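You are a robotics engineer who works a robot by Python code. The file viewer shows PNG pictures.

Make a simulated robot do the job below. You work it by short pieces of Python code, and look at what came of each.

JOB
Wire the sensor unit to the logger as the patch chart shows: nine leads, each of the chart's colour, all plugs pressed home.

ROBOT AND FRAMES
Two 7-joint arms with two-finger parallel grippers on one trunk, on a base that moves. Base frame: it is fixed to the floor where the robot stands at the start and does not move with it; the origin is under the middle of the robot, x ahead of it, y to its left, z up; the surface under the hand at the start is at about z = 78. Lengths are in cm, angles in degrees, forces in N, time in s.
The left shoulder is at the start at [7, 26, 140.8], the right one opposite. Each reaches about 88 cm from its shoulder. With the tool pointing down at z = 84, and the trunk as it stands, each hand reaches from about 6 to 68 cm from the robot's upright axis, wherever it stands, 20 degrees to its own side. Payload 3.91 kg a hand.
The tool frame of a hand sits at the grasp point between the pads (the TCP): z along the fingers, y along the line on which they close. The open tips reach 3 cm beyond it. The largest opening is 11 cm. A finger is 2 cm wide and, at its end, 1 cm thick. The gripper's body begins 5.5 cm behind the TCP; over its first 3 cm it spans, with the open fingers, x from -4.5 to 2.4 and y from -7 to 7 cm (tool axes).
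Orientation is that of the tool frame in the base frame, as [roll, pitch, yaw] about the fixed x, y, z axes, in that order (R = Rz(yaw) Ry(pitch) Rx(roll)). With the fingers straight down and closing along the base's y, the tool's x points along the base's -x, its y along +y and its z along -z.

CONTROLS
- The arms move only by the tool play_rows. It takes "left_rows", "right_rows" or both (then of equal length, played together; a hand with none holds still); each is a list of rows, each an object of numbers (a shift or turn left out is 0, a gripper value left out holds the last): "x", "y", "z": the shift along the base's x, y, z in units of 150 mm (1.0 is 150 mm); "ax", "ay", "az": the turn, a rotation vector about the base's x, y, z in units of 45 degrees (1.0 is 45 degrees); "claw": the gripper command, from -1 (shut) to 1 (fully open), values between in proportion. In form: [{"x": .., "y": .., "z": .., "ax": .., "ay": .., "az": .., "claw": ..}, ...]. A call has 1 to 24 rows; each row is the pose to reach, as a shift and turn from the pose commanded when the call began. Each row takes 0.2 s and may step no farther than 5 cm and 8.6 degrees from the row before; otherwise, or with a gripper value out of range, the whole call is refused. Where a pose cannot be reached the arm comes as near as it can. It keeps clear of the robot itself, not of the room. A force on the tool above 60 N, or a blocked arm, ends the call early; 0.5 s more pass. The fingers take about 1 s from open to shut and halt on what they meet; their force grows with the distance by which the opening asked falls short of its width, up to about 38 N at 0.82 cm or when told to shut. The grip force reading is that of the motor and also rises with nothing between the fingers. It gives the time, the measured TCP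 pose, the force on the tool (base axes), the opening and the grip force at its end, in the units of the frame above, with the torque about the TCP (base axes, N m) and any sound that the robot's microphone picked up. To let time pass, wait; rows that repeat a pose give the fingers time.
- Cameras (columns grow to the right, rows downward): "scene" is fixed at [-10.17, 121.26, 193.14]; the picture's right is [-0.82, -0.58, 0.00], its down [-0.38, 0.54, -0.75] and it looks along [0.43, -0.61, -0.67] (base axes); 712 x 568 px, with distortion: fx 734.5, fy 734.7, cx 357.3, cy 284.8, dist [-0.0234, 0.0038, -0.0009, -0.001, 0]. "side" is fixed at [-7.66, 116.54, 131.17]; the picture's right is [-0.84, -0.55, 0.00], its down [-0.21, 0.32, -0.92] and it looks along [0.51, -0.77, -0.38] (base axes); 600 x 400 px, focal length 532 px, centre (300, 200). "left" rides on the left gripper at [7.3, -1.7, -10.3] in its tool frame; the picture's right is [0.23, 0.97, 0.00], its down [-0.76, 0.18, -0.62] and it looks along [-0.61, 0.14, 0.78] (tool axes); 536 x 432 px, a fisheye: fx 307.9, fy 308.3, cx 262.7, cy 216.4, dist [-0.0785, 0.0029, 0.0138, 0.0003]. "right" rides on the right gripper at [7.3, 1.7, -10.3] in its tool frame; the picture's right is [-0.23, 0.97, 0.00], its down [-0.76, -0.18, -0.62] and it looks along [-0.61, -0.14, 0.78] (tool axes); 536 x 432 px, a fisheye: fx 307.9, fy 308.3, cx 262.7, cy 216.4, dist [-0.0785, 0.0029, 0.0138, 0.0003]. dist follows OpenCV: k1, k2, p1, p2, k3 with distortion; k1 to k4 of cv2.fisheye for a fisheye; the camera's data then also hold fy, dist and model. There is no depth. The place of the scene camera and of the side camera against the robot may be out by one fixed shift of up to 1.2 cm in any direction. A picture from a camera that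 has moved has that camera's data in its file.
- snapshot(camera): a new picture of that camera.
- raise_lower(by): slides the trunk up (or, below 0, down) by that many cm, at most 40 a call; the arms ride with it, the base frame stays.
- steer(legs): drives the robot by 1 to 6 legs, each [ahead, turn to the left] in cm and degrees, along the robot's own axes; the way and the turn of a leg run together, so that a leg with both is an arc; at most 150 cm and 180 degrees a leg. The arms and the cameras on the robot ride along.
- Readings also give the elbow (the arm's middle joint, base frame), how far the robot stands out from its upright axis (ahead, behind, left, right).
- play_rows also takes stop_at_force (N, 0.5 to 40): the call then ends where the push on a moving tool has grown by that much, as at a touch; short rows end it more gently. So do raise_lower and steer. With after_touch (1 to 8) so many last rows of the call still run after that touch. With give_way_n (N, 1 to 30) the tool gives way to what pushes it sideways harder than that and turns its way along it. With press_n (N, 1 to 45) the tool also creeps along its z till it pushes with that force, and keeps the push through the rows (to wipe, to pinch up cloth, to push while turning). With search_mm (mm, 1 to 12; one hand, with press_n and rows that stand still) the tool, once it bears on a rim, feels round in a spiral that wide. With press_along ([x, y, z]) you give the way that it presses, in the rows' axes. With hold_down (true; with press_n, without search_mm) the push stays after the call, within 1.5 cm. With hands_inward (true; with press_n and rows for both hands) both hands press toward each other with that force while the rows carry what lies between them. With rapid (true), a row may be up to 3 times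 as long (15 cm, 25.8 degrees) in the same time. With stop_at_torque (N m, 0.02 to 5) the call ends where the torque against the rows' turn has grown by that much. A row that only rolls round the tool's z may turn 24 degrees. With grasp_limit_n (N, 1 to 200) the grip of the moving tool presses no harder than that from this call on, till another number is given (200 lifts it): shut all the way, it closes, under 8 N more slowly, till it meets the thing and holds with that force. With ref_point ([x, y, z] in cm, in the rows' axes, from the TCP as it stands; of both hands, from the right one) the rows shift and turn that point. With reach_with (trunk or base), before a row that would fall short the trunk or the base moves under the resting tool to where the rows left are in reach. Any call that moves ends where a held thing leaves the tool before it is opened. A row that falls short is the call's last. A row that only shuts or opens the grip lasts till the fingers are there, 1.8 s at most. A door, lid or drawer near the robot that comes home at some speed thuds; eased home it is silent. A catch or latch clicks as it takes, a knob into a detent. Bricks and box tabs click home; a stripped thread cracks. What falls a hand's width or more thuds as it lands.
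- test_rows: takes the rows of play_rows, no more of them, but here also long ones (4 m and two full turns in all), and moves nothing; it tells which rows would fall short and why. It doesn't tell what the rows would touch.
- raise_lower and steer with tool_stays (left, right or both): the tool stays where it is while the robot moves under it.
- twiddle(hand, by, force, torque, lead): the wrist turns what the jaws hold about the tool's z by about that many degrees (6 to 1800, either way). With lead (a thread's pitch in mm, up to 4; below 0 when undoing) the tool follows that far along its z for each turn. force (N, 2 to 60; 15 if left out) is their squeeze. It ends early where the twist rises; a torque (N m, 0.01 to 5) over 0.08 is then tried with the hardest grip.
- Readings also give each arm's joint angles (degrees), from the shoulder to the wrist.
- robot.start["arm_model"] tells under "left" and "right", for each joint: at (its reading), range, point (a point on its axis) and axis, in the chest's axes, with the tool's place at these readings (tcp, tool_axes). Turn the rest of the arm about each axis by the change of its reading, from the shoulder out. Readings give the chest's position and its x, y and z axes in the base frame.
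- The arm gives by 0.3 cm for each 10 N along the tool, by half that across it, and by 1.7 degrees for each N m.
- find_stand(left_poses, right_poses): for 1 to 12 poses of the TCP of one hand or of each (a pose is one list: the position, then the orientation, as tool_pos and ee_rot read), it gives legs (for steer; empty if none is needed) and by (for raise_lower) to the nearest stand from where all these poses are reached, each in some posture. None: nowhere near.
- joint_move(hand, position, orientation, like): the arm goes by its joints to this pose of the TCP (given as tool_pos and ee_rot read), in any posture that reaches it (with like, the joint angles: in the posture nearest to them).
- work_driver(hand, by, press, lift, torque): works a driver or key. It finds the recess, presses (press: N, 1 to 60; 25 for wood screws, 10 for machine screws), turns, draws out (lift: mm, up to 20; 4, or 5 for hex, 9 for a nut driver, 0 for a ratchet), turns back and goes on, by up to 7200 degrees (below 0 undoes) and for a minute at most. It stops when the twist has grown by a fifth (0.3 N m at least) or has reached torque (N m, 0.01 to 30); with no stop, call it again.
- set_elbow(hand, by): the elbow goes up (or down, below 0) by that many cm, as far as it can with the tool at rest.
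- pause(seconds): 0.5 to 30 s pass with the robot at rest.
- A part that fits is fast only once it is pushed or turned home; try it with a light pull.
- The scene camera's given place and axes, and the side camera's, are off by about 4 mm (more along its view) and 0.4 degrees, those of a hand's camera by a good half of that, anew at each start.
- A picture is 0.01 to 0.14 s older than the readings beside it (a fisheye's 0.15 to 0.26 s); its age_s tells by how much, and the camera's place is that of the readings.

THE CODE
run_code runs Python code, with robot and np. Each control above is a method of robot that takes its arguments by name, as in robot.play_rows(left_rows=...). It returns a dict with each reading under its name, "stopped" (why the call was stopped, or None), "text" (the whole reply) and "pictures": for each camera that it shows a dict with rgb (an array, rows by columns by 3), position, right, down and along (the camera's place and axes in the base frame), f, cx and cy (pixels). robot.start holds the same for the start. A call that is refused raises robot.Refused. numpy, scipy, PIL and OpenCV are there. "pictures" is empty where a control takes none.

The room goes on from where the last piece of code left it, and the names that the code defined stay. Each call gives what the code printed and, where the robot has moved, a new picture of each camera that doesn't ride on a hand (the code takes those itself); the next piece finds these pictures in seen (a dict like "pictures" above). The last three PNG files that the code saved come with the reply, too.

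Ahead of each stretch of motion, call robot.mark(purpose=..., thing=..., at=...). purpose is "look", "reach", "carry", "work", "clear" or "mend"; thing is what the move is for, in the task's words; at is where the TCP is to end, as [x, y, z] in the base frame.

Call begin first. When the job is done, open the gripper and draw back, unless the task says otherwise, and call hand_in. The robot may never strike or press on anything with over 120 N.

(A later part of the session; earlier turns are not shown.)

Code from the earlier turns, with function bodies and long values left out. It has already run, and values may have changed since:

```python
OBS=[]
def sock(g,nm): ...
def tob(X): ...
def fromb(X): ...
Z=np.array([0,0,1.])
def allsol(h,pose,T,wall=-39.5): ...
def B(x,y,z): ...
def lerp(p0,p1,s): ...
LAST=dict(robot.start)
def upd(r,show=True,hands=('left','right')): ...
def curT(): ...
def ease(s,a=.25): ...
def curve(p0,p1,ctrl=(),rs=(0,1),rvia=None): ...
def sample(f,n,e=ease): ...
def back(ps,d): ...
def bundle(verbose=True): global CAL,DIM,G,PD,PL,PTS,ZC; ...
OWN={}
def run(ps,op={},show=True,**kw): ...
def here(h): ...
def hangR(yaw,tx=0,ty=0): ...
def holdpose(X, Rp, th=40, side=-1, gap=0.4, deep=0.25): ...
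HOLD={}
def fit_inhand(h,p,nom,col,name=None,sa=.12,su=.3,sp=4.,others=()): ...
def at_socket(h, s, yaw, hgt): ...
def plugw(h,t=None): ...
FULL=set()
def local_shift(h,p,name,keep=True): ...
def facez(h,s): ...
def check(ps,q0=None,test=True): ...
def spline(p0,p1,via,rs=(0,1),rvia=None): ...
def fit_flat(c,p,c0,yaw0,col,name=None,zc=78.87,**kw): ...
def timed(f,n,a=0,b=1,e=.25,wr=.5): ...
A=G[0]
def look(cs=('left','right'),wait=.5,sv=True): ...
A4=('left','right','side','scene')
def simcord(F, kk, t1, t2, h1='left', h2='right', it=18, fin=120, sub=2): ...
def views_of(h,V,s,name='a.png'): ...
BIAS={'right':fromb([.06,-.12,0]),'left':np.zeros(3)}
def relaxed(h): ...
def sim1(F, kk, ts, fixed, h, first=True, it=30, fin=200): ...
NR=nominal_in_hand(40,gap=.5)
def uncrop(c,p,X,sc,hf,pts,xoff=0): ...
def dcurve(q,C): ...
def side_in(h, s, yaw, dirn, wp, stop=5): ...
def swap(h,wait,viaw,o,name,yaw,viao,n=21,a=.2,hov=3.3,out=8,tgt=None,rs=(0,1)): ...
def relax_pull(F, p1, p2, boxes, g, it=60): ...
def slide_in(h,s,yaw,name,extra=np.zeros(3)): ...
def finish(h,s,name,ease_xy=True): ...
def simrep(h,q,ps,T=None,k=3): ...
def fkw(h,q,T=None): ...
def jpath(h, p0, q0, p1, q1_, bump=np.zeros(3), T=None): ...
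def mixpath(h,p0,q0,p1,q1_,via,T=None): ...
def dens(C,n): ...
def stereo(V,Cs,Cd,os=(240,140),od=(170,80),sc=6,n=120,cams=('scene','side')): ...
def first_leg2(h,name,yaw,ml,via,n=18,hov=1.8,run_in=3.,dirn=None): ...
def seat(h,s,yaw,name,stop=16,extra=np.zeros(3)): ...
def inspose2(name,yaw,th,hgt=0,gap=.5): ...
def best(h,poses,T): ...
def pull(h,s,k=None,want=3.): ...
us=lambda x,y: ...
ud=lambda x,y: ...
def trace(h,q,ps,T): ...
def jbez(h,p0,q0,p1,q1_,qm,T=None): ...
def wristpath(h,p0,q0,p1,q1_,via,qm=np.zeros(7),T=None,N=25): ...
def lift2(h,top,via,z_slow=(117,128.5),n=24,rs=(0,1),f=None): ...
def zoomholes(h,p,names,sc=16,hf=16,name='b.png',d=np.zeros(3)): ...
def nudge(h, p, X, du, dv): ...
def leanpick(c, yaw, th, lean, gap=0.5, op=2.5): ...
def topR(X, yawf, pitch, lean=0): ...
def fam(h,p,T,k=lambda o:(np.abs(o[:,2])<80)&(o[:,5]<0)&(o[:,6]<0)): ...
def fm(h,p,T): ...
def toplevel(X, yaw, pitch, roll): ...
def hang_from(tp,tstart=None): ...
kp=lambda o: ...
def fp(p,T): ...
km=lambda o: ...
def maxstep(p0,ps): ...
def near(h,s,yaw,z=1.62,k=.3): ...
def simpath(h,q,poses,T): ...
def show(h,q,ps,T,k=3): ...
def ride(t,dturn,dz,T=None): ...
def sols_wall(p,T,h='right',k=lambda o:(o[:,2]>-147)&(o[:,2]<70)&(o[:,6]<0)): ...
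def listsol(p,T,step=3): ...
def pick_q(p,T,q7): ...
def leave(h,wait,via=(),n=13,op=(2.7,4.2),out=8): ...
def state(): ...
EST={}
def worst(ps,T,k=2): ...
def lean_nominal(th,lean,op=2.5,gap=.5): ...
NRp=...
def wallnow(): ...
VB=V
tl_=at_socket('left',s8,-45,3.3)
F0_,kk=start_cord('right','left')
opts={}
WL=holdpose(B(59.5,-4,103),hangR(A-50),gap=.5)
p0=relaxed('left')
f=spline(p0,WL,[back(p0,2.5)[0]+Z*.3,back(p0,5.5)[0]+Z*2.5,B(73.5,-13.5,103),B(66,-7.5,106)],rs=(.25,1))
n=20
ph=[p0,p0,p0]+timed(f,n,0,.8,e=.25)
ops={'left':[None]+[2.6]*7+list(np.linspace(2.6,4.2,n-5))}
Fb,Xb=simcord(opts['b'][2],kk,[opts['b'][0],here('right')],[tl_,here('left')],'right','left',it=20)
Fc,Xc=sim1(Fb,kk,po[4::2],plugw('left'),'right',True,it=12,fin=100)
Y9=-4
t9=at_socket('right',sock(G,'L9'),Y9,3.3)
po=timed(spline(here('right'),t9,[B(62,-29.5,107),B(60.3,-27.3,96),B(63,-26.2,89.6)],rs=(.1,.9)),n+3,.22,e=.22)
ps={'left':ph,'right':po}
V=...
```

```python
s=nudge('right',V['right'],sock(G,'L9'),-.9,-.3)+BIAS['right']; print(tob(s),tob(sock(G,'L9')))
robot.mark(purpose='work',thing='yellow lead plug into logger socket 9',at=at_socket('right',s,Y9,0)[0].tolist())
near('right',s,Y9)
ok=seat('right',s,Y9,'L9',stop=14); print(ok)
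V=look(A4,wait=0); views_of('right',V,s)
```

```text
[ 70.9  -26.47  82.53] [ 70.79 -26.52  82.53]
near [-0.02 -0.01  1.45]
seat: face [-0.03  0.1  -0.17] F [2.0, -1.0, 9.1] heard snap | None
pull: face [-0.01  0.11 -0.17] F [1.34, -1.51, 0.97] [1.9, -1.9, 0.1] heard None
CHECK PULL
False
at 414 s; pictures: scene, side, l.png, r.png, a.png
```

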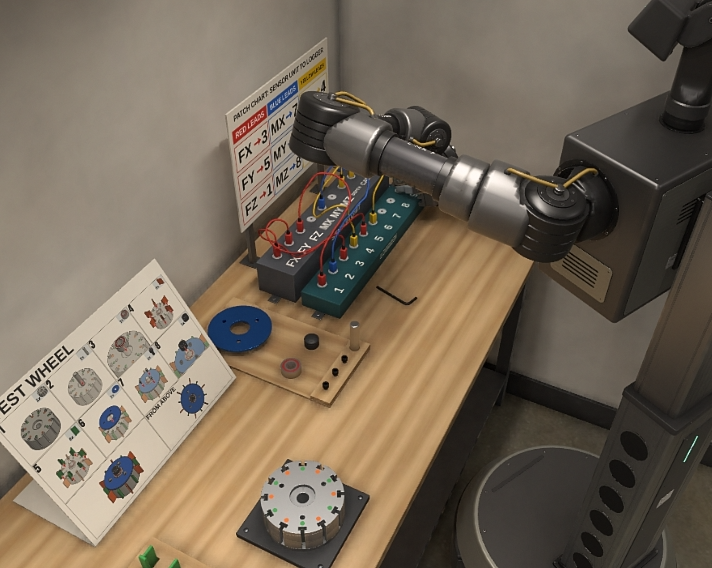

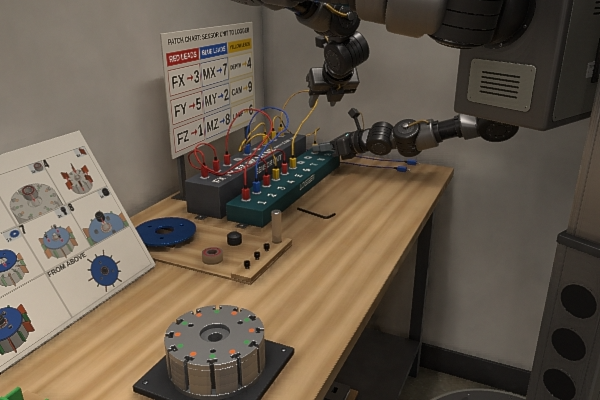

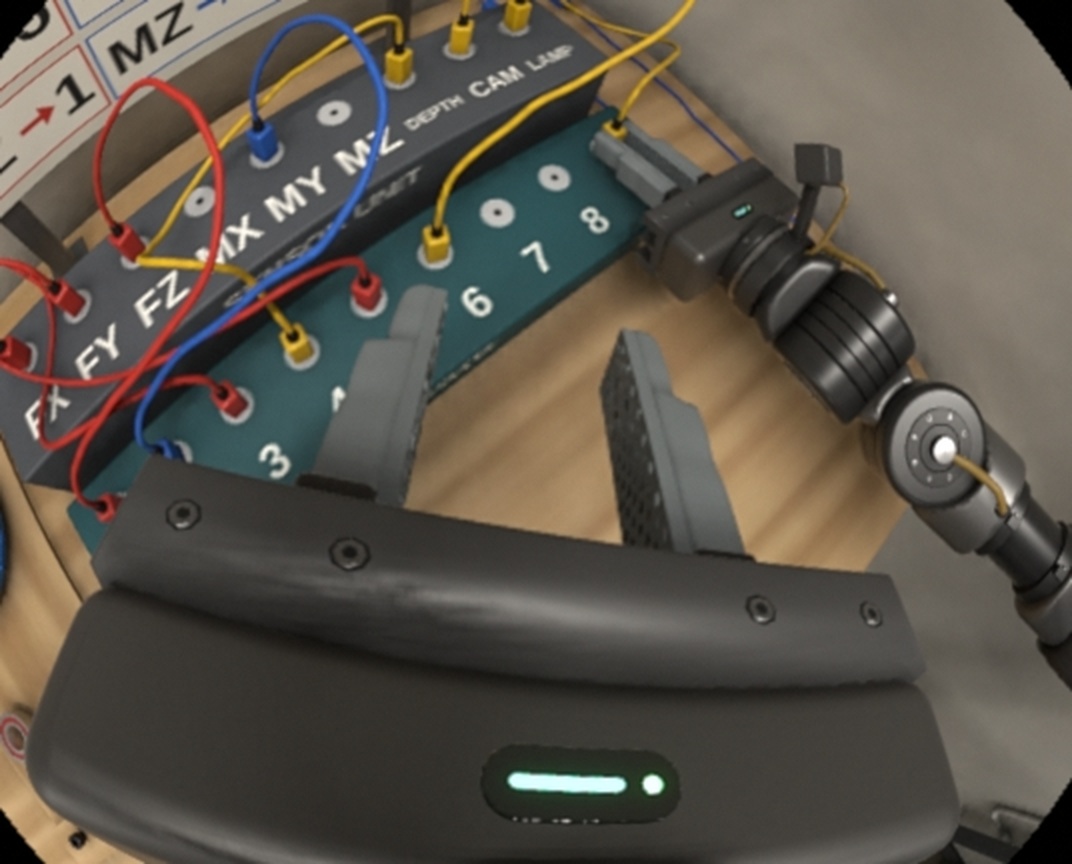

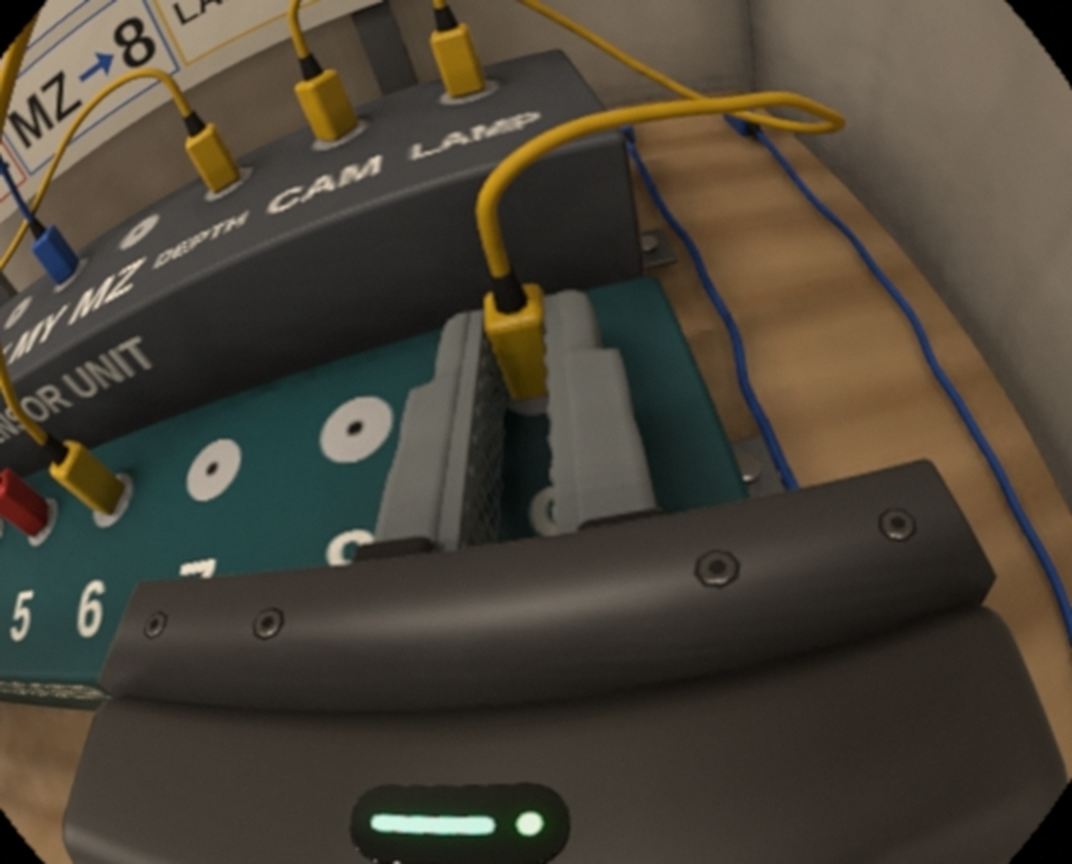

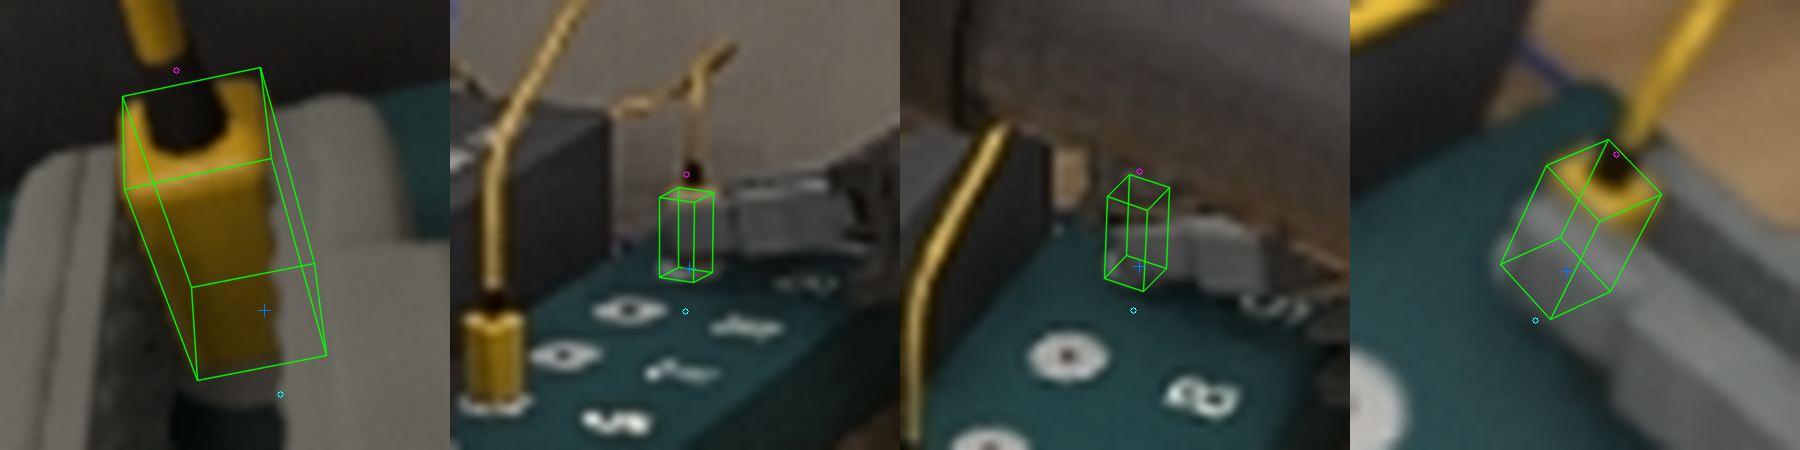

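```python
z0=facez('right',s)[2]; r=pull('right',s,k=13.5,want=2.6)
ok=r['right_mean force'][2]<-1.3 and facez('right',s)[2]-z0<.2; print(ok)
if ok: FULL.add('L9')
print(sorted(FULL))
# blue plugs from the left camera's earlier view
for n in ('b2a','b3a'):
    print(n,tob(EST[n][0]),EST[n][1]-A)
    c,y=fit_flat('left',VB['left'],EST[n][0],EST[n][1],'b','a.png' if n=='b2a' else 'b.png')
print(EST.keys())
```

```text
pull: face [ 0.1   0.11 -0.17] F [2.22, -1.59, -2.89] [3.4, -1.7, -2.8] heard None
True
['L1', 'L2', 'L3', 'L4', 'L5', 'L6', 'L9', 'S1', 'S2', 'S3', 'S5', 'S7', 'S8', 'S9']
b2a [ 45.34 -33.58  78.8 ] 178.6993289303178
flat [ 45.42 -33.42  78.87] yawB 180.0 res 0.35
b3a [ 44.17 -41.21  78.8 ] 177.7675139090471
flat [ 44.28 -40.95  78.87] yawB 181.1 res 0.36
dict_keys(['y3a', 'b2a', 'b3a'])
at 415 s; pictures: scene, side, a.png, b.png
```

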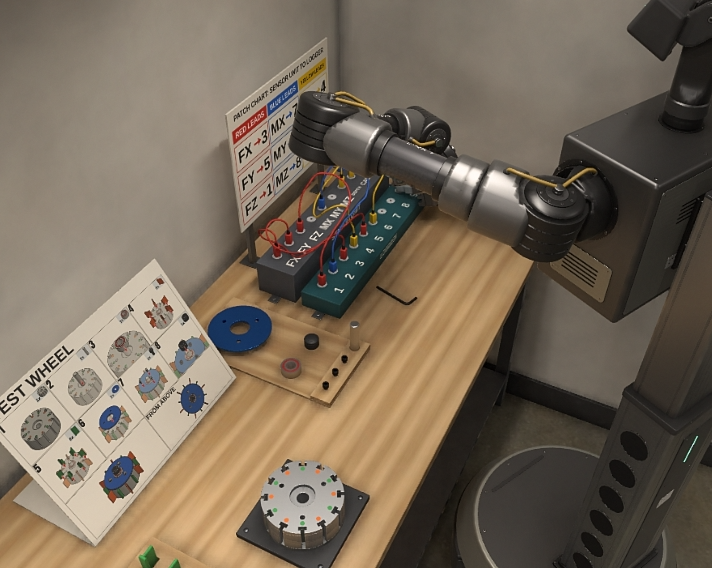

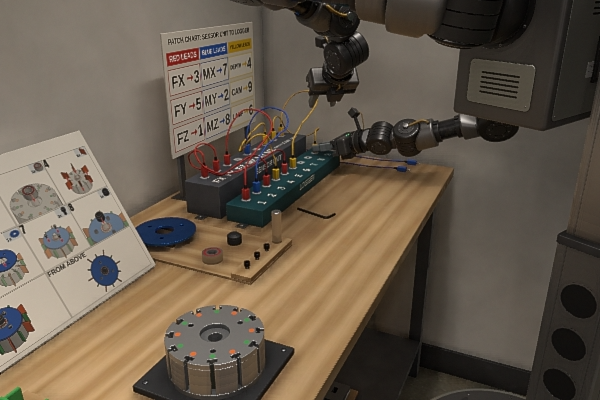

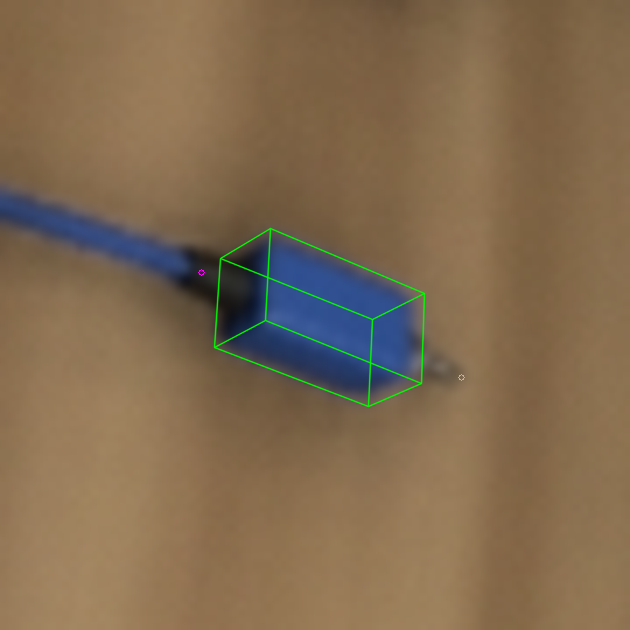

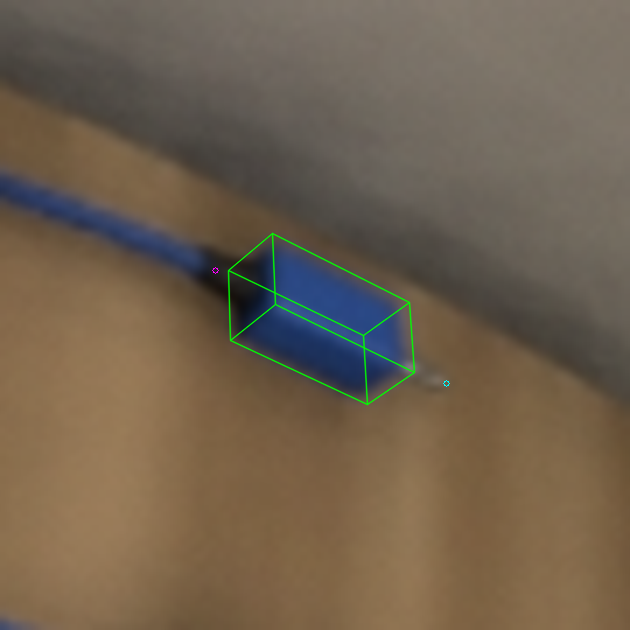

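```python
EST['b2a']=(B(45.38,-33.5,78.8),A+179.5); EST['b3a']=(B(44.23,-41.08,78.8),A+179.8)
T=curT(); print(tob(T[0]))
for z in (127.7,131,134,137):
    Tz=(np.r_[T[0][:2],z],T[1])
    for lean in (0,5):
        gp=leanpick(*EST['b2a'],15,lean); out=[]
        for p in (gp,back(gp,4.5)):
            o=sols_wall(p,Tz)
            if len(o):
                k=o[o[:,8]>2.5]; out.append('n%d best m %s wall[%.1f..%.1f]'%(len(o),('%.0f'%k[:,7].max() if len(k) else 'x'),o[:,8].min(),o[:,8].max()))
            else: out.append('none')
        print(z,lean,out)
listsol(leanpick(*EST['b2a'],15,3),(np.r_[T[0][:2],134],T[1]),4)
print(); listsol(back(leanpick(*EST['b2a'],15,3),4.5),(np.r_[T[0][:2],134],T[1]),4)
```

```text
[  4.33  10.82 127.47]
127.7 0 ['n57 best m 16 wall[1.3..7.1]', 'n19 best m 15 wall[7.1..7.1]']
127.7 5 ['n48 best m 15 wall[3.3..9.0]', 'n16 best m 15 wall[8.6..9.3]']
131 0 ['n54 best m 17 wall[1.6..7.1]', 'n63 best m 15 wall[1.0..7.1]']
131 5 ['n68 best m 16 wall[3.1..9.0]', 'n56 best m 14 wall[3.4..9.3]']
134 0 ['n28 best m 23 wall[2.7..7.1]', 'n44 best m 18 wall[1.8..7.1]']
134 5 ['n40 best m 23 wall[4.0..9.0]', 'n59 best m 15 wall[3.5..9.3]']
137 0 ['n14 best m 16 wall[4.3..6.5]', 'n22 best m 23 wall[2.9..6.5]']
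137 5 ['n21 best m 23 wall[5.4..8.5]', 'n30 best m 22 wall[4.5..8.8]']
   [  38   -2   -9   46  -28  -98 -171] m1 wall 7.7 [ 22. -26. 106. -34.]
   [  39   -2   -8   44  -35  -98 -165] m7 wall 6.9 [ 23. -26. 107. -34.]
   [  41   -1   -7   41  -41  -97 -159] m13 wall 6.1 [ 23. -27. 107. -35.]
   [  42   -1   -8   38  -47  -95 -153] m19 wall 5.4 [ 24. -27. 108. -36.]
   [  45    0   -9   34  -53  -92 -147] m22 wall 4.7 [ 24. -28. 109. -37.]
   [  48    0  -13   29  -58  -88 -141] m23 wall 4.0 [ 25. -29. 111. -37.]
   [  52    1  -20   22  -63  -80 -135] m19 wall 3.5 [ 27. -29. 113. -38.]
   [  58    0  -33   11  -65  -66 -130] m8 wall 3.6 [ 29. -29. 116. -38.]
   [  69   -8 -144   22  -62   36  -72] m3 wall 8.2 [ 32. -25. 118. -28.]
   [  72   -6 -146   29  -58   36  -66] m0 wall 8.2 [ 32. -26. 120. -28.]

   [  39   -4   -5   52  -29 -106 -171] m1 wall 7.8 [ 23. -25. 107. -33.]
   [  40   -4   -3   50  -37 -106 -165] m7 wall 7.1 [ 23. -25. 107. -34.]
   [  41   -4   -1   48  -44 -106 -159] m9 wall 6.3 [ 24. -26. 108. -35.]
   [  43   -4    0   45  -51 -105 -153] m9 wall 5.6 [ 24. -26. 108. -36.]
   [  44   -3    1   41  -57 -104 -147] m10 wall 4.9 [ 25. -27. 109. -36.]
   [  47   -3    0   37  -63 -102 -141] m12 wall 4.2 [ 26. -27. 110. -37.]
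   [  49   -2   -3   31  -68  -98 -135] m16 wall 3.6 [ 26. -28. 112. -38.]
   [  53   -1   -9   25  -72  -91 -129] m12 wall 3.0 [ 27. -29. 114. -38.]
   [  58    0  -23   16  -75  -77 -123] m9 wall 2.8 [ 29. -30. 117. -38.]
   [  71   -8 -131   17  -75   27  -84] m9 wall 8.4 [ 33. -25. 120. -28.]
   [  74   -6 -132   26  -72   27  -78] m12 wall 8.4 [ 33. -26. 122. -28.]
   [  76   -5 -136   32  -67   30  -72] m10 wall 8.4 [ 33. -27. 123. -28.]
   [  78   -4 -141   37  -62   33  -66] m5 wall 8.4 [ 33. -28. 124. -28.]
   [  80   -5 -146   41  -56   35  -60] m0 wall 8.4 [ 33. -28. 125. -28.]
at 415 s; pictures: none, as the robot has not moved
```

```python
for z in (127.5,130.5):
    Tz=(np.r_[T[0][:2],z],T[1])
    for lean in (3,):
        gp=leanpick(*EST['b2a'],15,lean); print(z,lean,'grasp'); listsol(gp,Tz,4); print('pre'); listsol(back(gp,4.5),Tz,4)
print(LAST['right_joint angles'])
```

```text
127.5 3 grasp
   [  37   -5   -1   60  -32 -113 -171] m1 wall 7.6 [ 22. -24.  99. -34.]
   [  38   -6    3   58  -40 -113 -165] m1 wall 6.9 [ 23. -24.  99. -34.]
   [  39   -6    6   56  -48 -114 -159] m1 wall 6.2 [ 23. -24. 100. -35.]
   [  40   -6    9   53  -55 -115 -153] m0 wall 5.5 [ 24. -24. 101. -36.]
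   [  46   -6   14   39  -78 -115 -132] m0 wall 3.5 [ 26. -26. 104. -38.]
   [  49   -4   12   33  -82 -112 -126] m1 wall 2.9 [ 27. -27. 105. -38.]
   [  75    2 -110   35  -81    6  -81] m2 wall 8.2 [ 31. -31. 116. -31.]
   [  77    2 -119   40  -76   15  -75] m8 wall 8.2 [ 32. -31. 118. -30.]
   [  80    1 -128   45  -70   21  -69] m13 wall 8.2 [ 32. -31. 119. -29.]
   [  82    1 -136   49  -64   26  -63] m11 wall 8.2 [ 32. -31. 120. -29.]
   [  84    0 -143   52  -57   31  -57] m4 wall 8.2 [ 33. -31. 121. -29.]
pre
   [  80    2 -111   40  -84    9  -78] m0 wall 8.4 [ 32. -31. 120. -31.]
   [  83    2 -121   45  -77   18  -72] m6 wall 8.2 [ 32. -32. 121. -30.]
   [  86    1 -130   50  -71   25  -66] m13 wall 8.3 [ 33. -31. 123. -29.]
   [  88    0 -138   54  -63   30  -60] m9 wall 8.4 [ 33. -31. 124. -29.]
   [  90   -1 -145   57  -56   34  -54] m2 wall 8.4 [ 33. -31. 125. -28.]
130.5 3 grasp
   [  37   -3   -4   55  -30 -107 -171] m1 wall 7.6 [ 22. -25. 102. -34.]
   [  38   -4   -2   53  -38 -107 -165] m7 wall 6.9 [ 22. -25. 103. -34.]
   [  39   -4    0   50  -45 -106 -159] m8 wall 6.1 [ 23. -25. 103. -35.]
   [  40   -3    1   47  -52 -106 -153] m9 wall 5.4 [ 23. -26. 104. -36.]
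   [  42   -3    2   44  -58 -105 -147] m9 wall 4.7 [ 24. -26. 104. -36.]
   [  44   -3    2   40  -64 -103 -141] m11 wall 4.0 [ 25. -27. 105. -37.]
   [  46   -2   -1   35  -69 -100 -135] m14 wall 3.4 [ 25. -28. 107. -38.]
   [  49   -1   -5   30  -74  -95 -129] m10 wall 2.8 [ 26. -29. 108. -38.]
   [  53    1  -15   23  -77  -85 -123] m6 wall 2.4 [ 27. -30. 110. -39.]
   [  59    1  -33   15  -79  -67 -117] m4 wall 2.6 [ 29. -30. 113. -39.]
   [  69   -7 -114   12  -79   12  -93] m4 wall 8.2 [ 32. -25. 116. -31.]
   [  71   -4 -116   21  -78   12  -87] m6 wall 8.2 [ 32. -27. 117. -30.]
   [  72   -3 -122   28  -75   17  -81] m9 wall 8.2 [ 32. -28. 118. -30.]
   [  74   -2 -128   33  -71   22  -75] m13 wall 8.2 [ 32. -29. 118. -29.]
   [  76   -2 -135   38  -65   26  -69] m12 wall 8.2 [ 32. -29. 119. -29.]
   [  78   -2 -141   43  -60   30  -63] m6 wall 8.2 [ 32. -29. 121. -29.]
   [  80   -3 -147   46  -53   33  -57] m0 wall 8.2 [ 33. -29. 122. -29.]
pre
   [  39   -6   -1   59  -32 -114 -171] m1 wall 7.9 [ 23. -24. 103. -33.]
   [  40   -6    3   57  -40 -114 -165] m0 wall 7.1 [ 24. -24. 103. -34.]
   [  41   -7    6   54  -47 -115 -159] m0 wall 6.4 [ 24. -24. 104. -35.]
   [  50   -5   13   34  -79 -114 -129] m1 wall 3.4 [ 27. -27. 108. -38.]
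   [  53   -4    9   28  -83 -109 -123] m0 wall 2.8 [ 28. -28. 110. -38.]
   [  77   -1 -115   32  -80   13  -81] m3 wall 8.4 [ 32. -29. 120. -30.]
   [  79   -1 -124   38  -75   20  -75] m8 wall 8.4 [ 33. -30. 121. -29.]
   [  81   -1 -131   43  -70   25  -69] m14 wall 8.4 [ 33. -30. 123. -29.]
   [  83   -1 -138   47  -63   30  -63] m8 wall 8.4 [ 33. -30. 124. -28.]
   [  86   -2 -145   51  -57   34  -57] m2 wall 8.4 [ 33. -30. 125. -28.]
[37.3, 4.4, -52.6, 53.6, 9.8, -10.2, -145.5]
at 415 s; pictures: none, as the robot has not moved
```

```python
hl=dict(HOLD); HOLD['left']=NR; HOLD['right']=NRp
for z in (131,133,135,137,139):
    Tz=(np.r_[T[0][:2],z],T[1]); line='%d: '%z
    for nm in ('L8','L7'):
        for yaw in (-10,0,10,20):
            o=sols_wall(at_socket('right',sock(G,nm),yaw,-.9),Tz); 
            if len(o): o=o[o[:,9+2]>86]
            line+=' %s/%d:%s'%(nm,yaw,('m%d q4 %d'%(o[:,7].max(),o[:,3].max()) if len(o) else 'x'))
    print(line); line='     '
    for nm in ('S6','S4'):
        for yaw in (-50,-35,-20):
            o=allsol('left',at_socket('left',sock(G,nm),yaw,-.9),Tz); line+=' %s/%d:%s'%(nm,yaw,('m%d q4 %d'%(o[:,7].max(),o[:,3].max()) if len(o) else 'x'))
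    print(line)
HOLD.update(hl)
for z in (135,137,139,141):
    Tz=(np.r_[T[0][:2],z],T[1])
    for lean in (13,18):
        gp=leanpick(*EST['b3a'],15,lean); out=[]
        for p in (gp,back(gp,4.5)):
            o=sols_wall(p,Tz); o=o[o[:,6]<-110] if len(o) else o
            if len(o):
                i=o[:,7].argmax(); out.append('m %.0f q7 %.0f wall %.1f [%.1f..%.1f]'%(o[i,7],o[i,6],o[i,8],o[:,8].min(),o[:,8].max()))
            else: out.append('none')
        print('b3a',z,lean,out)
```

```text
131:  L8/-10:m19 q4 40 L8/0:m23 q4 41 L8/10:m25 q4 37 L8/20:m23 q4 25 L7/-10:m15 q4 39 L7/0:m20 q4 43 L7/10:m22 q4 41 L7/20:m22 q4 33
      S6/-50:m43 q4 52 S6/-35:m41 q4 55 S6/-20:m35 q4 53 S4/-50:m59 q4 68 S4/-35:m57 q4 72 S4/-20:m52 q4 72
133:  L8/-10:m14 q4 31 L8/0:m19 q4 32 L8/10:m20 q4 25 L8/20:x L7/-10:m10 q4 29 L7/0:m15 q4 34 L7/10:m18 q4 31 L7/20:m14 q4 16
      S6/-50:m41 q4 48 S6/-35:m39 q4 51 S6/-20:m34 q4 48 S4/-50:m57 q4 64 S4/-35:m55 q4 69 S4/-20:m51 q4 69
135:  L8/-10:x L8/0:x L8/10:x L8/20:x L7/-10:x L7/0:m7 q4 18 L7/10:x L7/20:x
      S6/-50:m39 q4 42 S6/-35:m37 q4 46 S6/-20:m31 q4 42 S4/-50:m55 q4 60 S4/-35:m54 q4 65 S4/-20:m49 q4 65
137:  L8/-10:x L8/0:x L8/10:x L8/20:x L7/-10:x L7/0:x L7/10:x L7/20:x
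      S6/-50:m33 q4 35 S6/-35:m34 q4 39 S6/-20:m29 q4 35 S4/-50:m53 q4 56 S4/-35:m52 q4 61 S4/-20:m48 q4 61
139:  L8/-10:x L8/0:x L8/10:x L8/20:x L7/-10:x L7/0:x L7/10:x L7/20:x
      S6/-50:m22 q4 24 S6/-35:m29 q4 31 S6/-20:m23 q4 25 S4/-50:m49 q4 51 S4/-35:m50 q4 56 S4/-20:m46 q4 56
b3a 135 13 ['m 26 q7 -146 wall 1.3 [0.8..4.1]', 'm 22 q7 -138 wall 1.1 [0.5..4.9]']
b3a 135 18 ['m 28 q7 -142 wall 3.0 [2.4..6.1]', 'm 21 q7 -132 wall 2.9 [2.4..7.1]']
b3a 137 13 ['m 20 q7 -152 wall 2.1 [1.9..4.3]', 'm 27 q7 -141 wall 1.6 [1.2..5.0]']
b3a 137 18 ['m 26 q7 -146 wall 3.6 [3.3..6.3]', 'm 27 q7 -135 wall 3.4 [3.1..7.3]']
b3a 139 13 ['m 12 q7 -160 wall 3.5 [3.5..4.4]', 'm 24 q7 -147 wall 2.4 [2.1..5.1]']
b3a 139 18 ['m 19 q7 -153 wall 4.7 [4.6..6.3]', 'm 26 q7 -146 wall 4.6 [3.9..7.5]']
b3a 141 13 ['none', 'm 18 q7 -154 wall 3.5 [3.3..5.3]']
b3a 141 18 ['none', 'm 24 q7 -148 wall 5.3 [4.9..7.6]']
at 415 s; pictures: none, as the robot has not moved
```

```python
T=curT(); DZ=133.2-T[0][2]; T1=(T[0]+Z*DZ,T[1]); LEAN=3
gp=leanpick(*EST['b2a'],15,LEAN); pre=back(gp,4.0)
listsol(pre,T1,3)
p0=relaxed('right'); mid=(back(p0,8)[0]+fromb([0,-.8,-.4]),lerp(p0,gp,.13)[1])
ps1=[p0,p0,p0]+sample(curve(p0,mid,[back(p0,5)[0]],rs=(.35,1)),7,lambda s:ease(s,.3))
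print(check({'right':ps1})); qm_=check.q['right']; print(tob(mid[0]))
mid1=(mid[0]+Z*DZ,mid[1]); qpre=pick_q(pre,T1,-146); print(qpre.round(0))
f=jbez('right',mid1,qm_,pre,qpre,np.array([0,-2,4,0,0,0,0]),T1); ps2=timed(f,15,e=.25); print(maxstep(mid1,ps2))
q=show('right',qm_,ps2,T1,2); worst(ps2,T1)
print([round(min((p[0]+p[1]@np.array([x,y,3]))[2] for x in(-1,1) for y in(-2.3,2.3)),1) for p in ps2])
```

```text
[  38   -4   -4   54  -30 -107 -171] m1 wall 7.8 [ 23. -25. 106. -33.]
   [  39   -4   -3   52  -35 -107 -166] m5 wall 7.3 [ 23. -25. 106. -34.]
   [  40   -4   -1   50  -41 -107 -162] m7 wall 6.7 [ 23. -25. 106. -35.]
   [  41   -4    0   48  -46 -107 -158] m7 wall 6.1 [ 24. -25. 107. -35.]
   [  42   -4    1   46  -51 -107 -153] m8 wall 5.6 [ 24. -26. 107. -36.]
   [  43   -4    2   43  -56 -106 -148] m9 wall 5.1 [ 25. -26. 108. -36.]
   [  45   -4    2   40  -60 -105 -144] m10 wall 4.6 [ 25. -27. 109. -37.]
   [  47   -3    1   37  -65 -103 -140] m11 wall 4.1 [ 26. -27. 109. -37.]
   [  49   -2   -1   33  -69 -101 -135] m14 wall 3.6 [ 26. -28. 110. -38.]
   [  51   -1   -4   29  -72  -97 -130] m12 wall 3.2 [ 27. -29. 112. -38.]
   [  54   -1  -11   24  -75  -90 -126] m9 wall 2.8 [ 28. -30. 113. -38.]
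   [  58    0  -22   17  -77  -78 -122] m7 wall 2.6 [ 29. -30. 116. -39.]
   [  70  -10 -129   12  -77   27  -88] m6 wall 8.4 [ 33. -23. 119. -28.]
   [  72   -6 -126   20  -76   22  -84] m8 wall 8.4 [ 33. -26. 120. -29.]
   [  74   -5 -128   26  -73   24  -80] m10 wall 8.4 [ 33. -27. 121. -29.]
   [  75   -4 -132   31  -70   26  -75] m13 wall 8.4 [ 33. -27. 122. -29.]
   [  77   -4 -136   35  -67   29  -70] m11 wall 8.4 [ 33. -28. 122. -28.]
   [  78   -4 -140   38  -63   31  -66] m7 wall 8.4 [ 33. -28. 123. -28.]
   [  80   -4 -144   42  -58   34  -62] m2 wall 8.4 [ 33. -28. 124. -28.]
sim right 10 q [  31.   16.  -51.   82.    1.  -35. -143.] err 0.0 marg 26 elb [ 13. -32.  97.] wall 7 chart 20 low 84
arm gap 18.1 at row 7
test: every row is in reach steps True
True
[ 60.45 -26.36  86.56]
[  44.   -4.    2.   41.  -59. -105. -146.]
(np.float64(2.29661298152464), np.float64(7.749940839276043))
  0 [ 61. -27.  92.] [  32   16  -51   82    0  -36 -143] e0.0 m29 elb [ 13. -32. 103.] j5 [ 36. -27. 101.] wall 7.5
  2 [ 61. -29.  92.] [  34   15  -48   78   -5  -42 -139] e0.0 m32 elb [ 15. -33. 104.] j5 [ 38. -29. 102.] wall 7.3
  4 [ 61. -33.  90.] [  38   12  -41   71  -19  -52 -133] e0.0 m35 elb [ 18. -32. 105.] j5 [ 41. -32. 104.] wall 6.9
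  6 [ 59. -35.  88.] [  40    8  -30   62  -35  -63 -130] e0.0 m31 elb [ 20. -31. 106.] j5 [ 43. -35. 106.] wall 4.9
  8 [ 55. -35.  86.] [  43    4  -19   53  -49  -75 -130] e0.0 m27 elb [ 22. -30. 108.] j5 [ 45. -37. 106.] wall 4.4
  10 [ 51. -34.  85.] [  46    1   -9   43  -60  -87 -132] e0.0 m23 elb [ 25. -29. 109.] j5 [ 46. -38. 105.] wall 3.5
  12 [ 48. -33.  85.] [  48   -2   -2   35  -67  -98 -134] e0.0 m16 elb [ 26. -28. 110.] j5 [ 46. -38. 104.] wall 3.5
  14 [ 47. -33.  85.] [  49   -2   -1   32  -69 -100 -134] e0.0 m15 elb [ 26. -28. 111.] j5 [ 47. -38. 104.] wall 3.5
worst wall ['-0.7', '-0.7', '-0.0', '1.7', '3.3', '2.4', '2.5', '2.6']
[np.float64(90.0), np.float64(89.8), np.float64(89.2), np.float64(88.2), np.float64(87.0), np.float64(85.8), np.float64(84.6), np.float64(83.5), np.float64(82.7), np.float64(82.2), np.float64(82.0), np.float64(81.8), np.float64(81.9), np.float64(82.0), np.float64(82.0)]
at 415 s; pictures: scene, side
```

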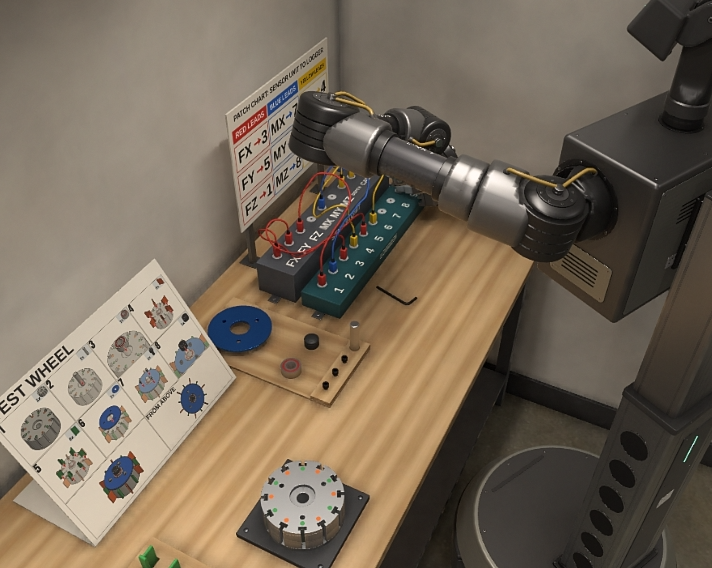

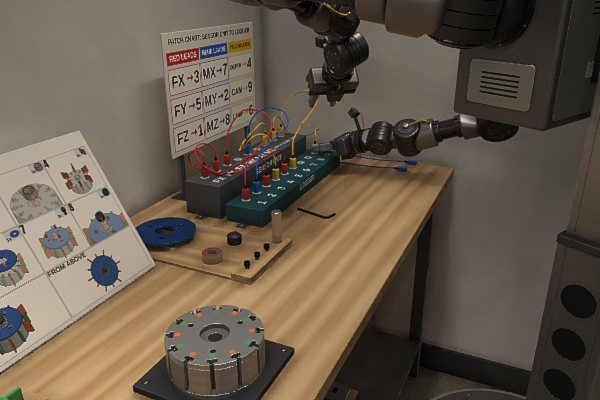

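```python
LEAN=6; gp=leanpick(*EST['b2a'],15,LEAN); pre=back(gp,4.0)
robot.mark(purpose='clear',thing='yellow lead plug in logger socket 9',at=mid[0].tolist())
r=run({'right':ps1},{'right':[None]+[2.6]*(len(ps1)-1)})
robot.mark(purpose='reach',thing='plug of the blue MZ lead',at=gp[0].tolist())
upd(robot.raise_lower(by=round(133.4-LAST['chest position'][2],1))); OWN.clear(); state()
T1=curT(); qpre=pick_q(pre,T1,-140); pr=here('right')
f=wristpath('right',pr,LAST['right_joint angles'],pre,qpre,[B(57,-31,89.5),B(51,-33,86.2)],np.array([0,-2,4,0,0,0,0]),T1); ps2=timed(f,15,e=.25); print(maxstep(pr,ps2))
q=show('right',LAST['right_joint angles'],ps2,T1,2); worst(ps2,T1); print(check({'right':ps2}))
```

```text
t 417.5 stopped None chest [  4.2   10.81 127.53]
  right posB [ 60.31 -26.36  86.68] rot [178.9, -62.8, 5.3] F [-0.7, 0.3, 0.0] open 2.59 gf 0.1 q [  32.   16.  -51.   82.    0.  -36. -142.] elbB [ 13. -33.  97.]
  extra {"right joints allow a turn about the tool's z of": [110.0, -110.0]}
t 418.8 stopped None chest [  4.25  10.76 133.39]
  left posB [ 58.18  -2.31 110.7 ] rot [-179.6, -49.9, -41.8] F [0.2, -0.6, -0.4] open 4.27 gf 0.0 q [ 101.   31. -115.  128.  -47.  -50.  -29.] elbB [ 60.  31. 139.]
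  right posB [ 60.34 -26.27  92.55] rot [178.8, -63.1, 5.3] F [1.0, 0.6, -0.7] open 2.59 gf 0.1 q [  31.   16.  -51.   82.    0.  -36. -142.] elbB [ 13. -32. 103.]
chest [  4.3  10.8 133.4] heading -27.4 | right q [  31.   16.  -51.   82.    0.  -36. -142.] elbow [ 13. -32. 103.] j5 [ 36. -27. 101.] wall arm 7.4 hand 12.7
(np.float64(1.903371002971851), np.float64(8.404995935543937))
  0 [ 60. -26.  93.] [  31   16  -51   82    0  -36 -142] e0.0 m29 elb [ 13. -32. 103.] j5 [ 36. -27. 101.] wall 7.4
  2 [ 59. -28.  92.] [  32   16  -48   82   -7  -44 -138] e0.0 m34 elb [ 14. -33. 103.] j5 [ 37. -29. 102.] wall 6.9
  4 [ 57. -31.  90.] [  34   14  -39   80  -25  -57 -130] e0.0 m37 elb [ 15. -33. 104.] j5 [ 38. -31. 105.] wall 7.2
  6 [ 55. -32.  88.] [  35    9  -27   73  -45  -70 -125] e0.0 m32 elb [ 17. -31. 104.] j5 [ 41. -34. 106.] wall 7.5
  8 [ 51. -33.  86.] [  37    3  -14   63  -60  -84 -126] e0.0 m23 elb [ 20. -28. 105.] j5 [ 43. -35. 106.] wall 5.8
  10 [ 49. -33.  86.] [  43   -2   -4   48  -66  -97 -130] e0.0 m17 elb [ 24. -27. 108.] j5 [ 45. -36. 105.] wall 5.0
  12 [ 48. -33.  86.] [  49   -3   -4   33  -62 -100 -137] e0.0 m15 elb [ 26. -28. 111.] j5 [ 47. -37. 104.] wall 4.7
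  14 [ 47. -33.  85.] [  48   -3   -4   34  -70 -100 -131] e0.0 m14 elb [ 26. -28. 111.] j5 [ 47. -37. 104.] wall 4.6
worst wall ['-0.8', '-1.5', '-1.5', '-0.0', '2.4', '3.6', '3.6', '3.8']
sim right 15 q [  48.   -3.   -4.   34.  -70. -100. -131.] err 0.0 marg 14 elb [ 26. -28. 111.] wall 5 chart 28 low 91
arm gap 18.0 at row 0
test: every row is in reach steps True
True
at 419 s; pictures: scene, side
```

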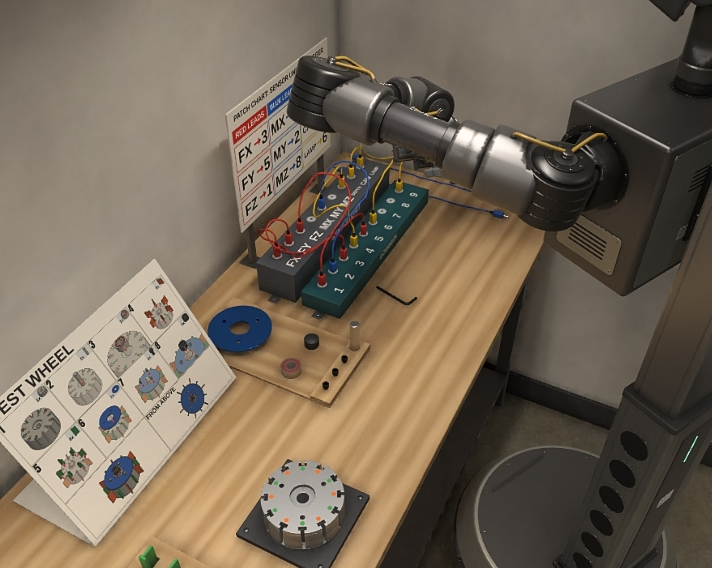

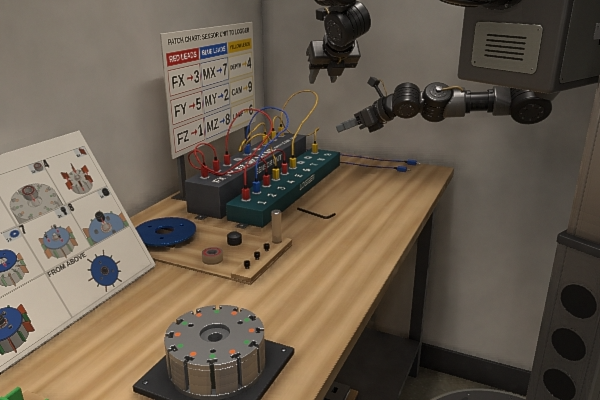

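```python
ps2=timed(f,16,e=.25)
robot.mark(purpose='reach',thing='plug of the blue MZ lead',at=gp[0].tolist())
r=run({'right':ps2}); state()
V=look(('right',))
c,y=fit_flat('right',V['right'],EST['b2a'][0],EST['b2a'][1],'b','a.png')
```

```text
t 422.5 stopped None chest [  4.24  10.76 133.37]
  right posB [ 47.21 -32.95  85.29] rot [174.1, 15.0, 6.3] F [0.5, -0.3, -0.4] open 2.59 gf 0.1 q [  46.   -3.   -2.   38.  -66. -103. -136.] elbB [ 25. -27. 109.]
  extra {"right joints allow a turn about the tool's z of": [150.0, -50.0]}
chest [  4.2  10.8 133.4] heading -27.4 | right q [  46.   -3.   -2.   38.  -66. -103. -136.] elbow [ 25. -27. 109.] j5 [ 46. -36. 104.] wall arm 4.9 hand 6.2
flat [ 45.3  -33.48  78.87] yawB 179.7 res 0.54
at 423 s; pictures: scene, side, r.png, a.png
```

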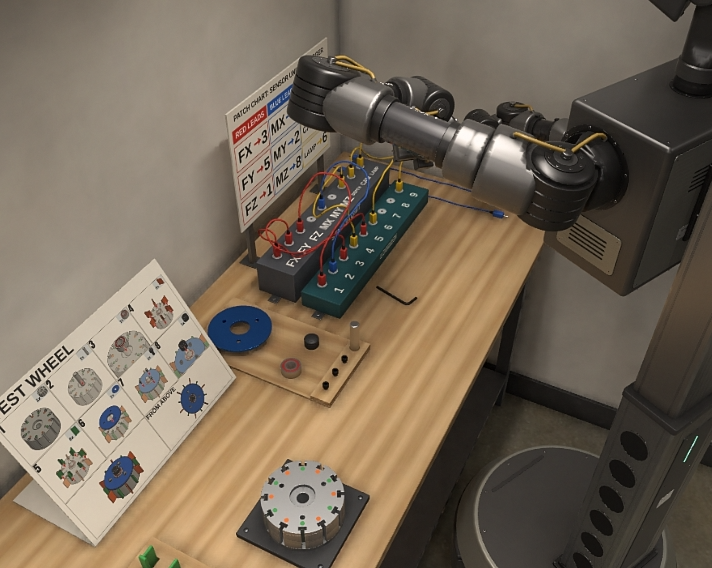

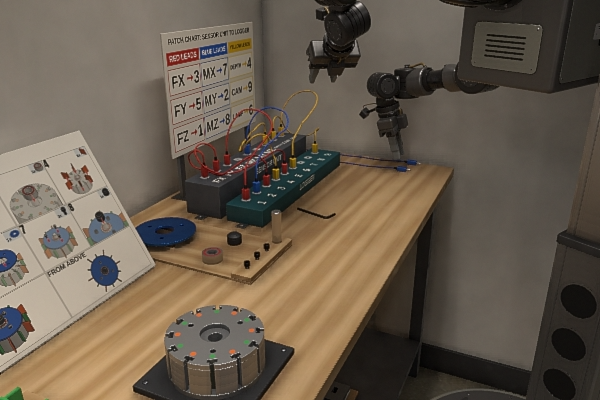

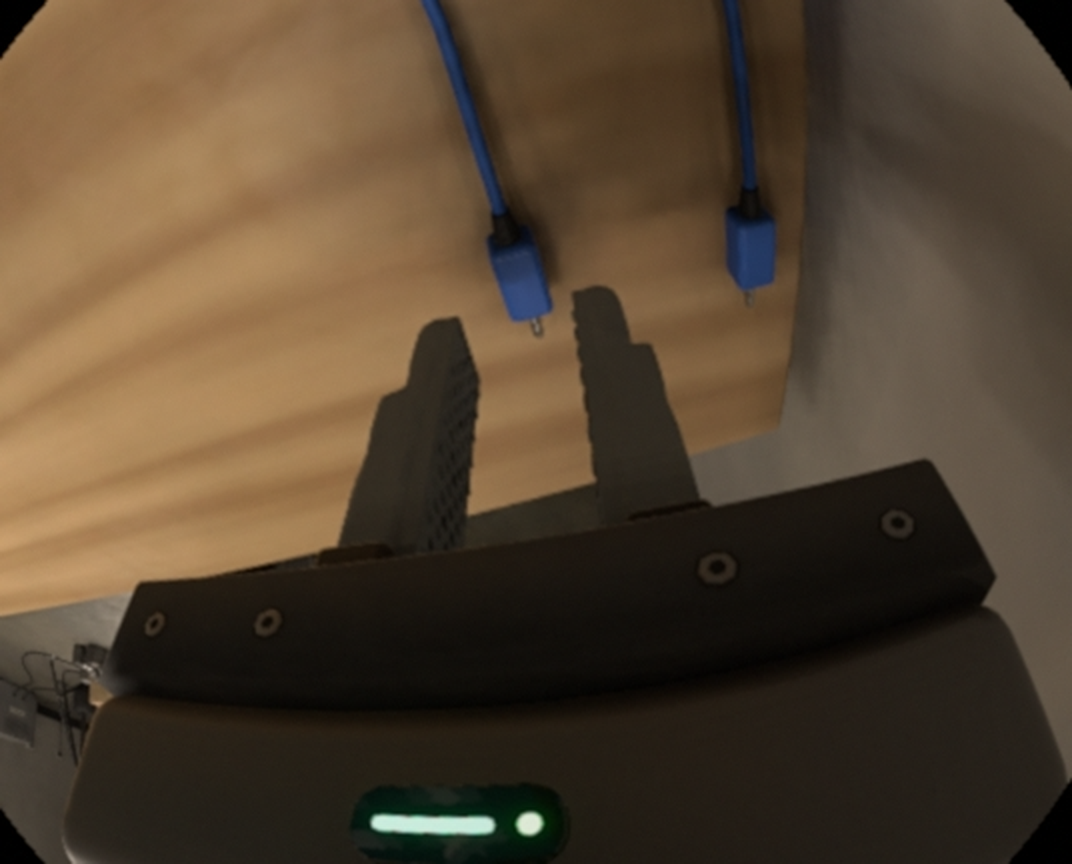

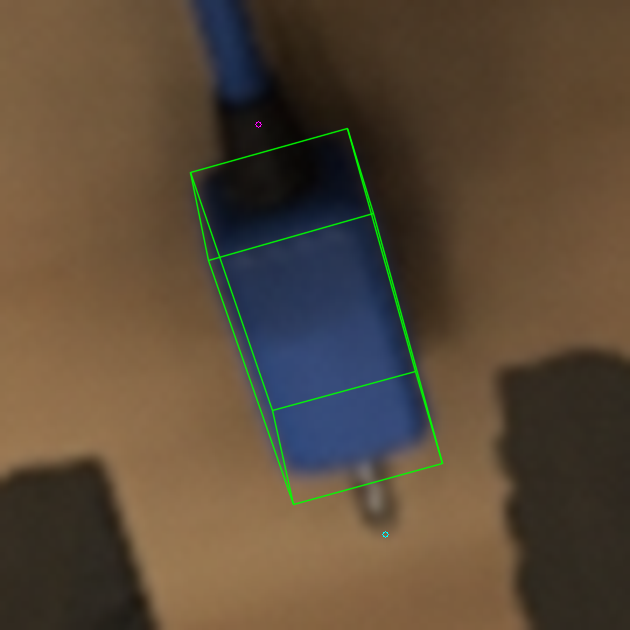

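```python
VR2=V
c3,y3=fit_flat('right',V['right'],EST['b3a'][0],EST['b3a'][1],'b','b.png')
gp=leanpick(B(45.37,-33.5,78.8),A+179.6,15,LEAN)
pr=here('right'); ps=sample(curve(pr,gp,[back(gp,2.2)[0]],rs=(0,.7)),5)
print(check({'right':ps}))
robot.mark(purpose='reach',thing='plug of the blue MZ lead',at=gp[0].tolist())
r=run({'right':ps+[gp,gp]},{'right':[2.5]*6+[0]}); state()
V=look(('right',))
NRp=lean_nominal(15,LEAN); HOLD['right']=fit_inhand('right',V['right'],NRp,'b','a.png',sp=.5)
```

```text
flat [ 44.21 -40.98  78.87] yawB 181.1 res 0.40
sim right 5 q [  46.   -0.  -13.   33.  -61.  -91. -137.] err 0.0 marg 15 elb [ 25. -28. 109.] wall 4 chart 32 low 87
arm gap 22.2 at row 0
test: every row is in reach steps True
True
t 424.9 stopped None chest [  4.23  10.74 133.37]
  right posB [ 46.26 -33.27  81.69] rot [173.4, 14.8, 6.1] F [0.1, 0.3, 0.5] open 1.28 gf 37.9 q [  45.   -0.  -12.   35.  -58.  -93. -140.] elbB [ 25. -28. 109.]
  extra {'left_mean force': [0.12, 0.02, -0.01], 'right_mean force': [-0.04, 0.08, -0.34], "right joints allow a turn about the tool's z of": [360.0, -50.0]}
chest [  4.2  10.7 133.4] heading -27.4 | right q [  45.   -0.  -12.   35.  -58.  -93. -140.] elbow [ 25. -28. 109.] j5 [ 45. -36. 102.] wall arm 5.1 hand 6.0
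inhand right da,du,pitch [ 0.29 -0.18  0.16] res px [ 0.9 -0.1  0.1  0.4  0.2  0.  -0.  -0.1] [-1, -1, -1, 1, 1, 1, 1, 1]
at 425 s; pictures: scene, side, b.png, r.png, a.png
```

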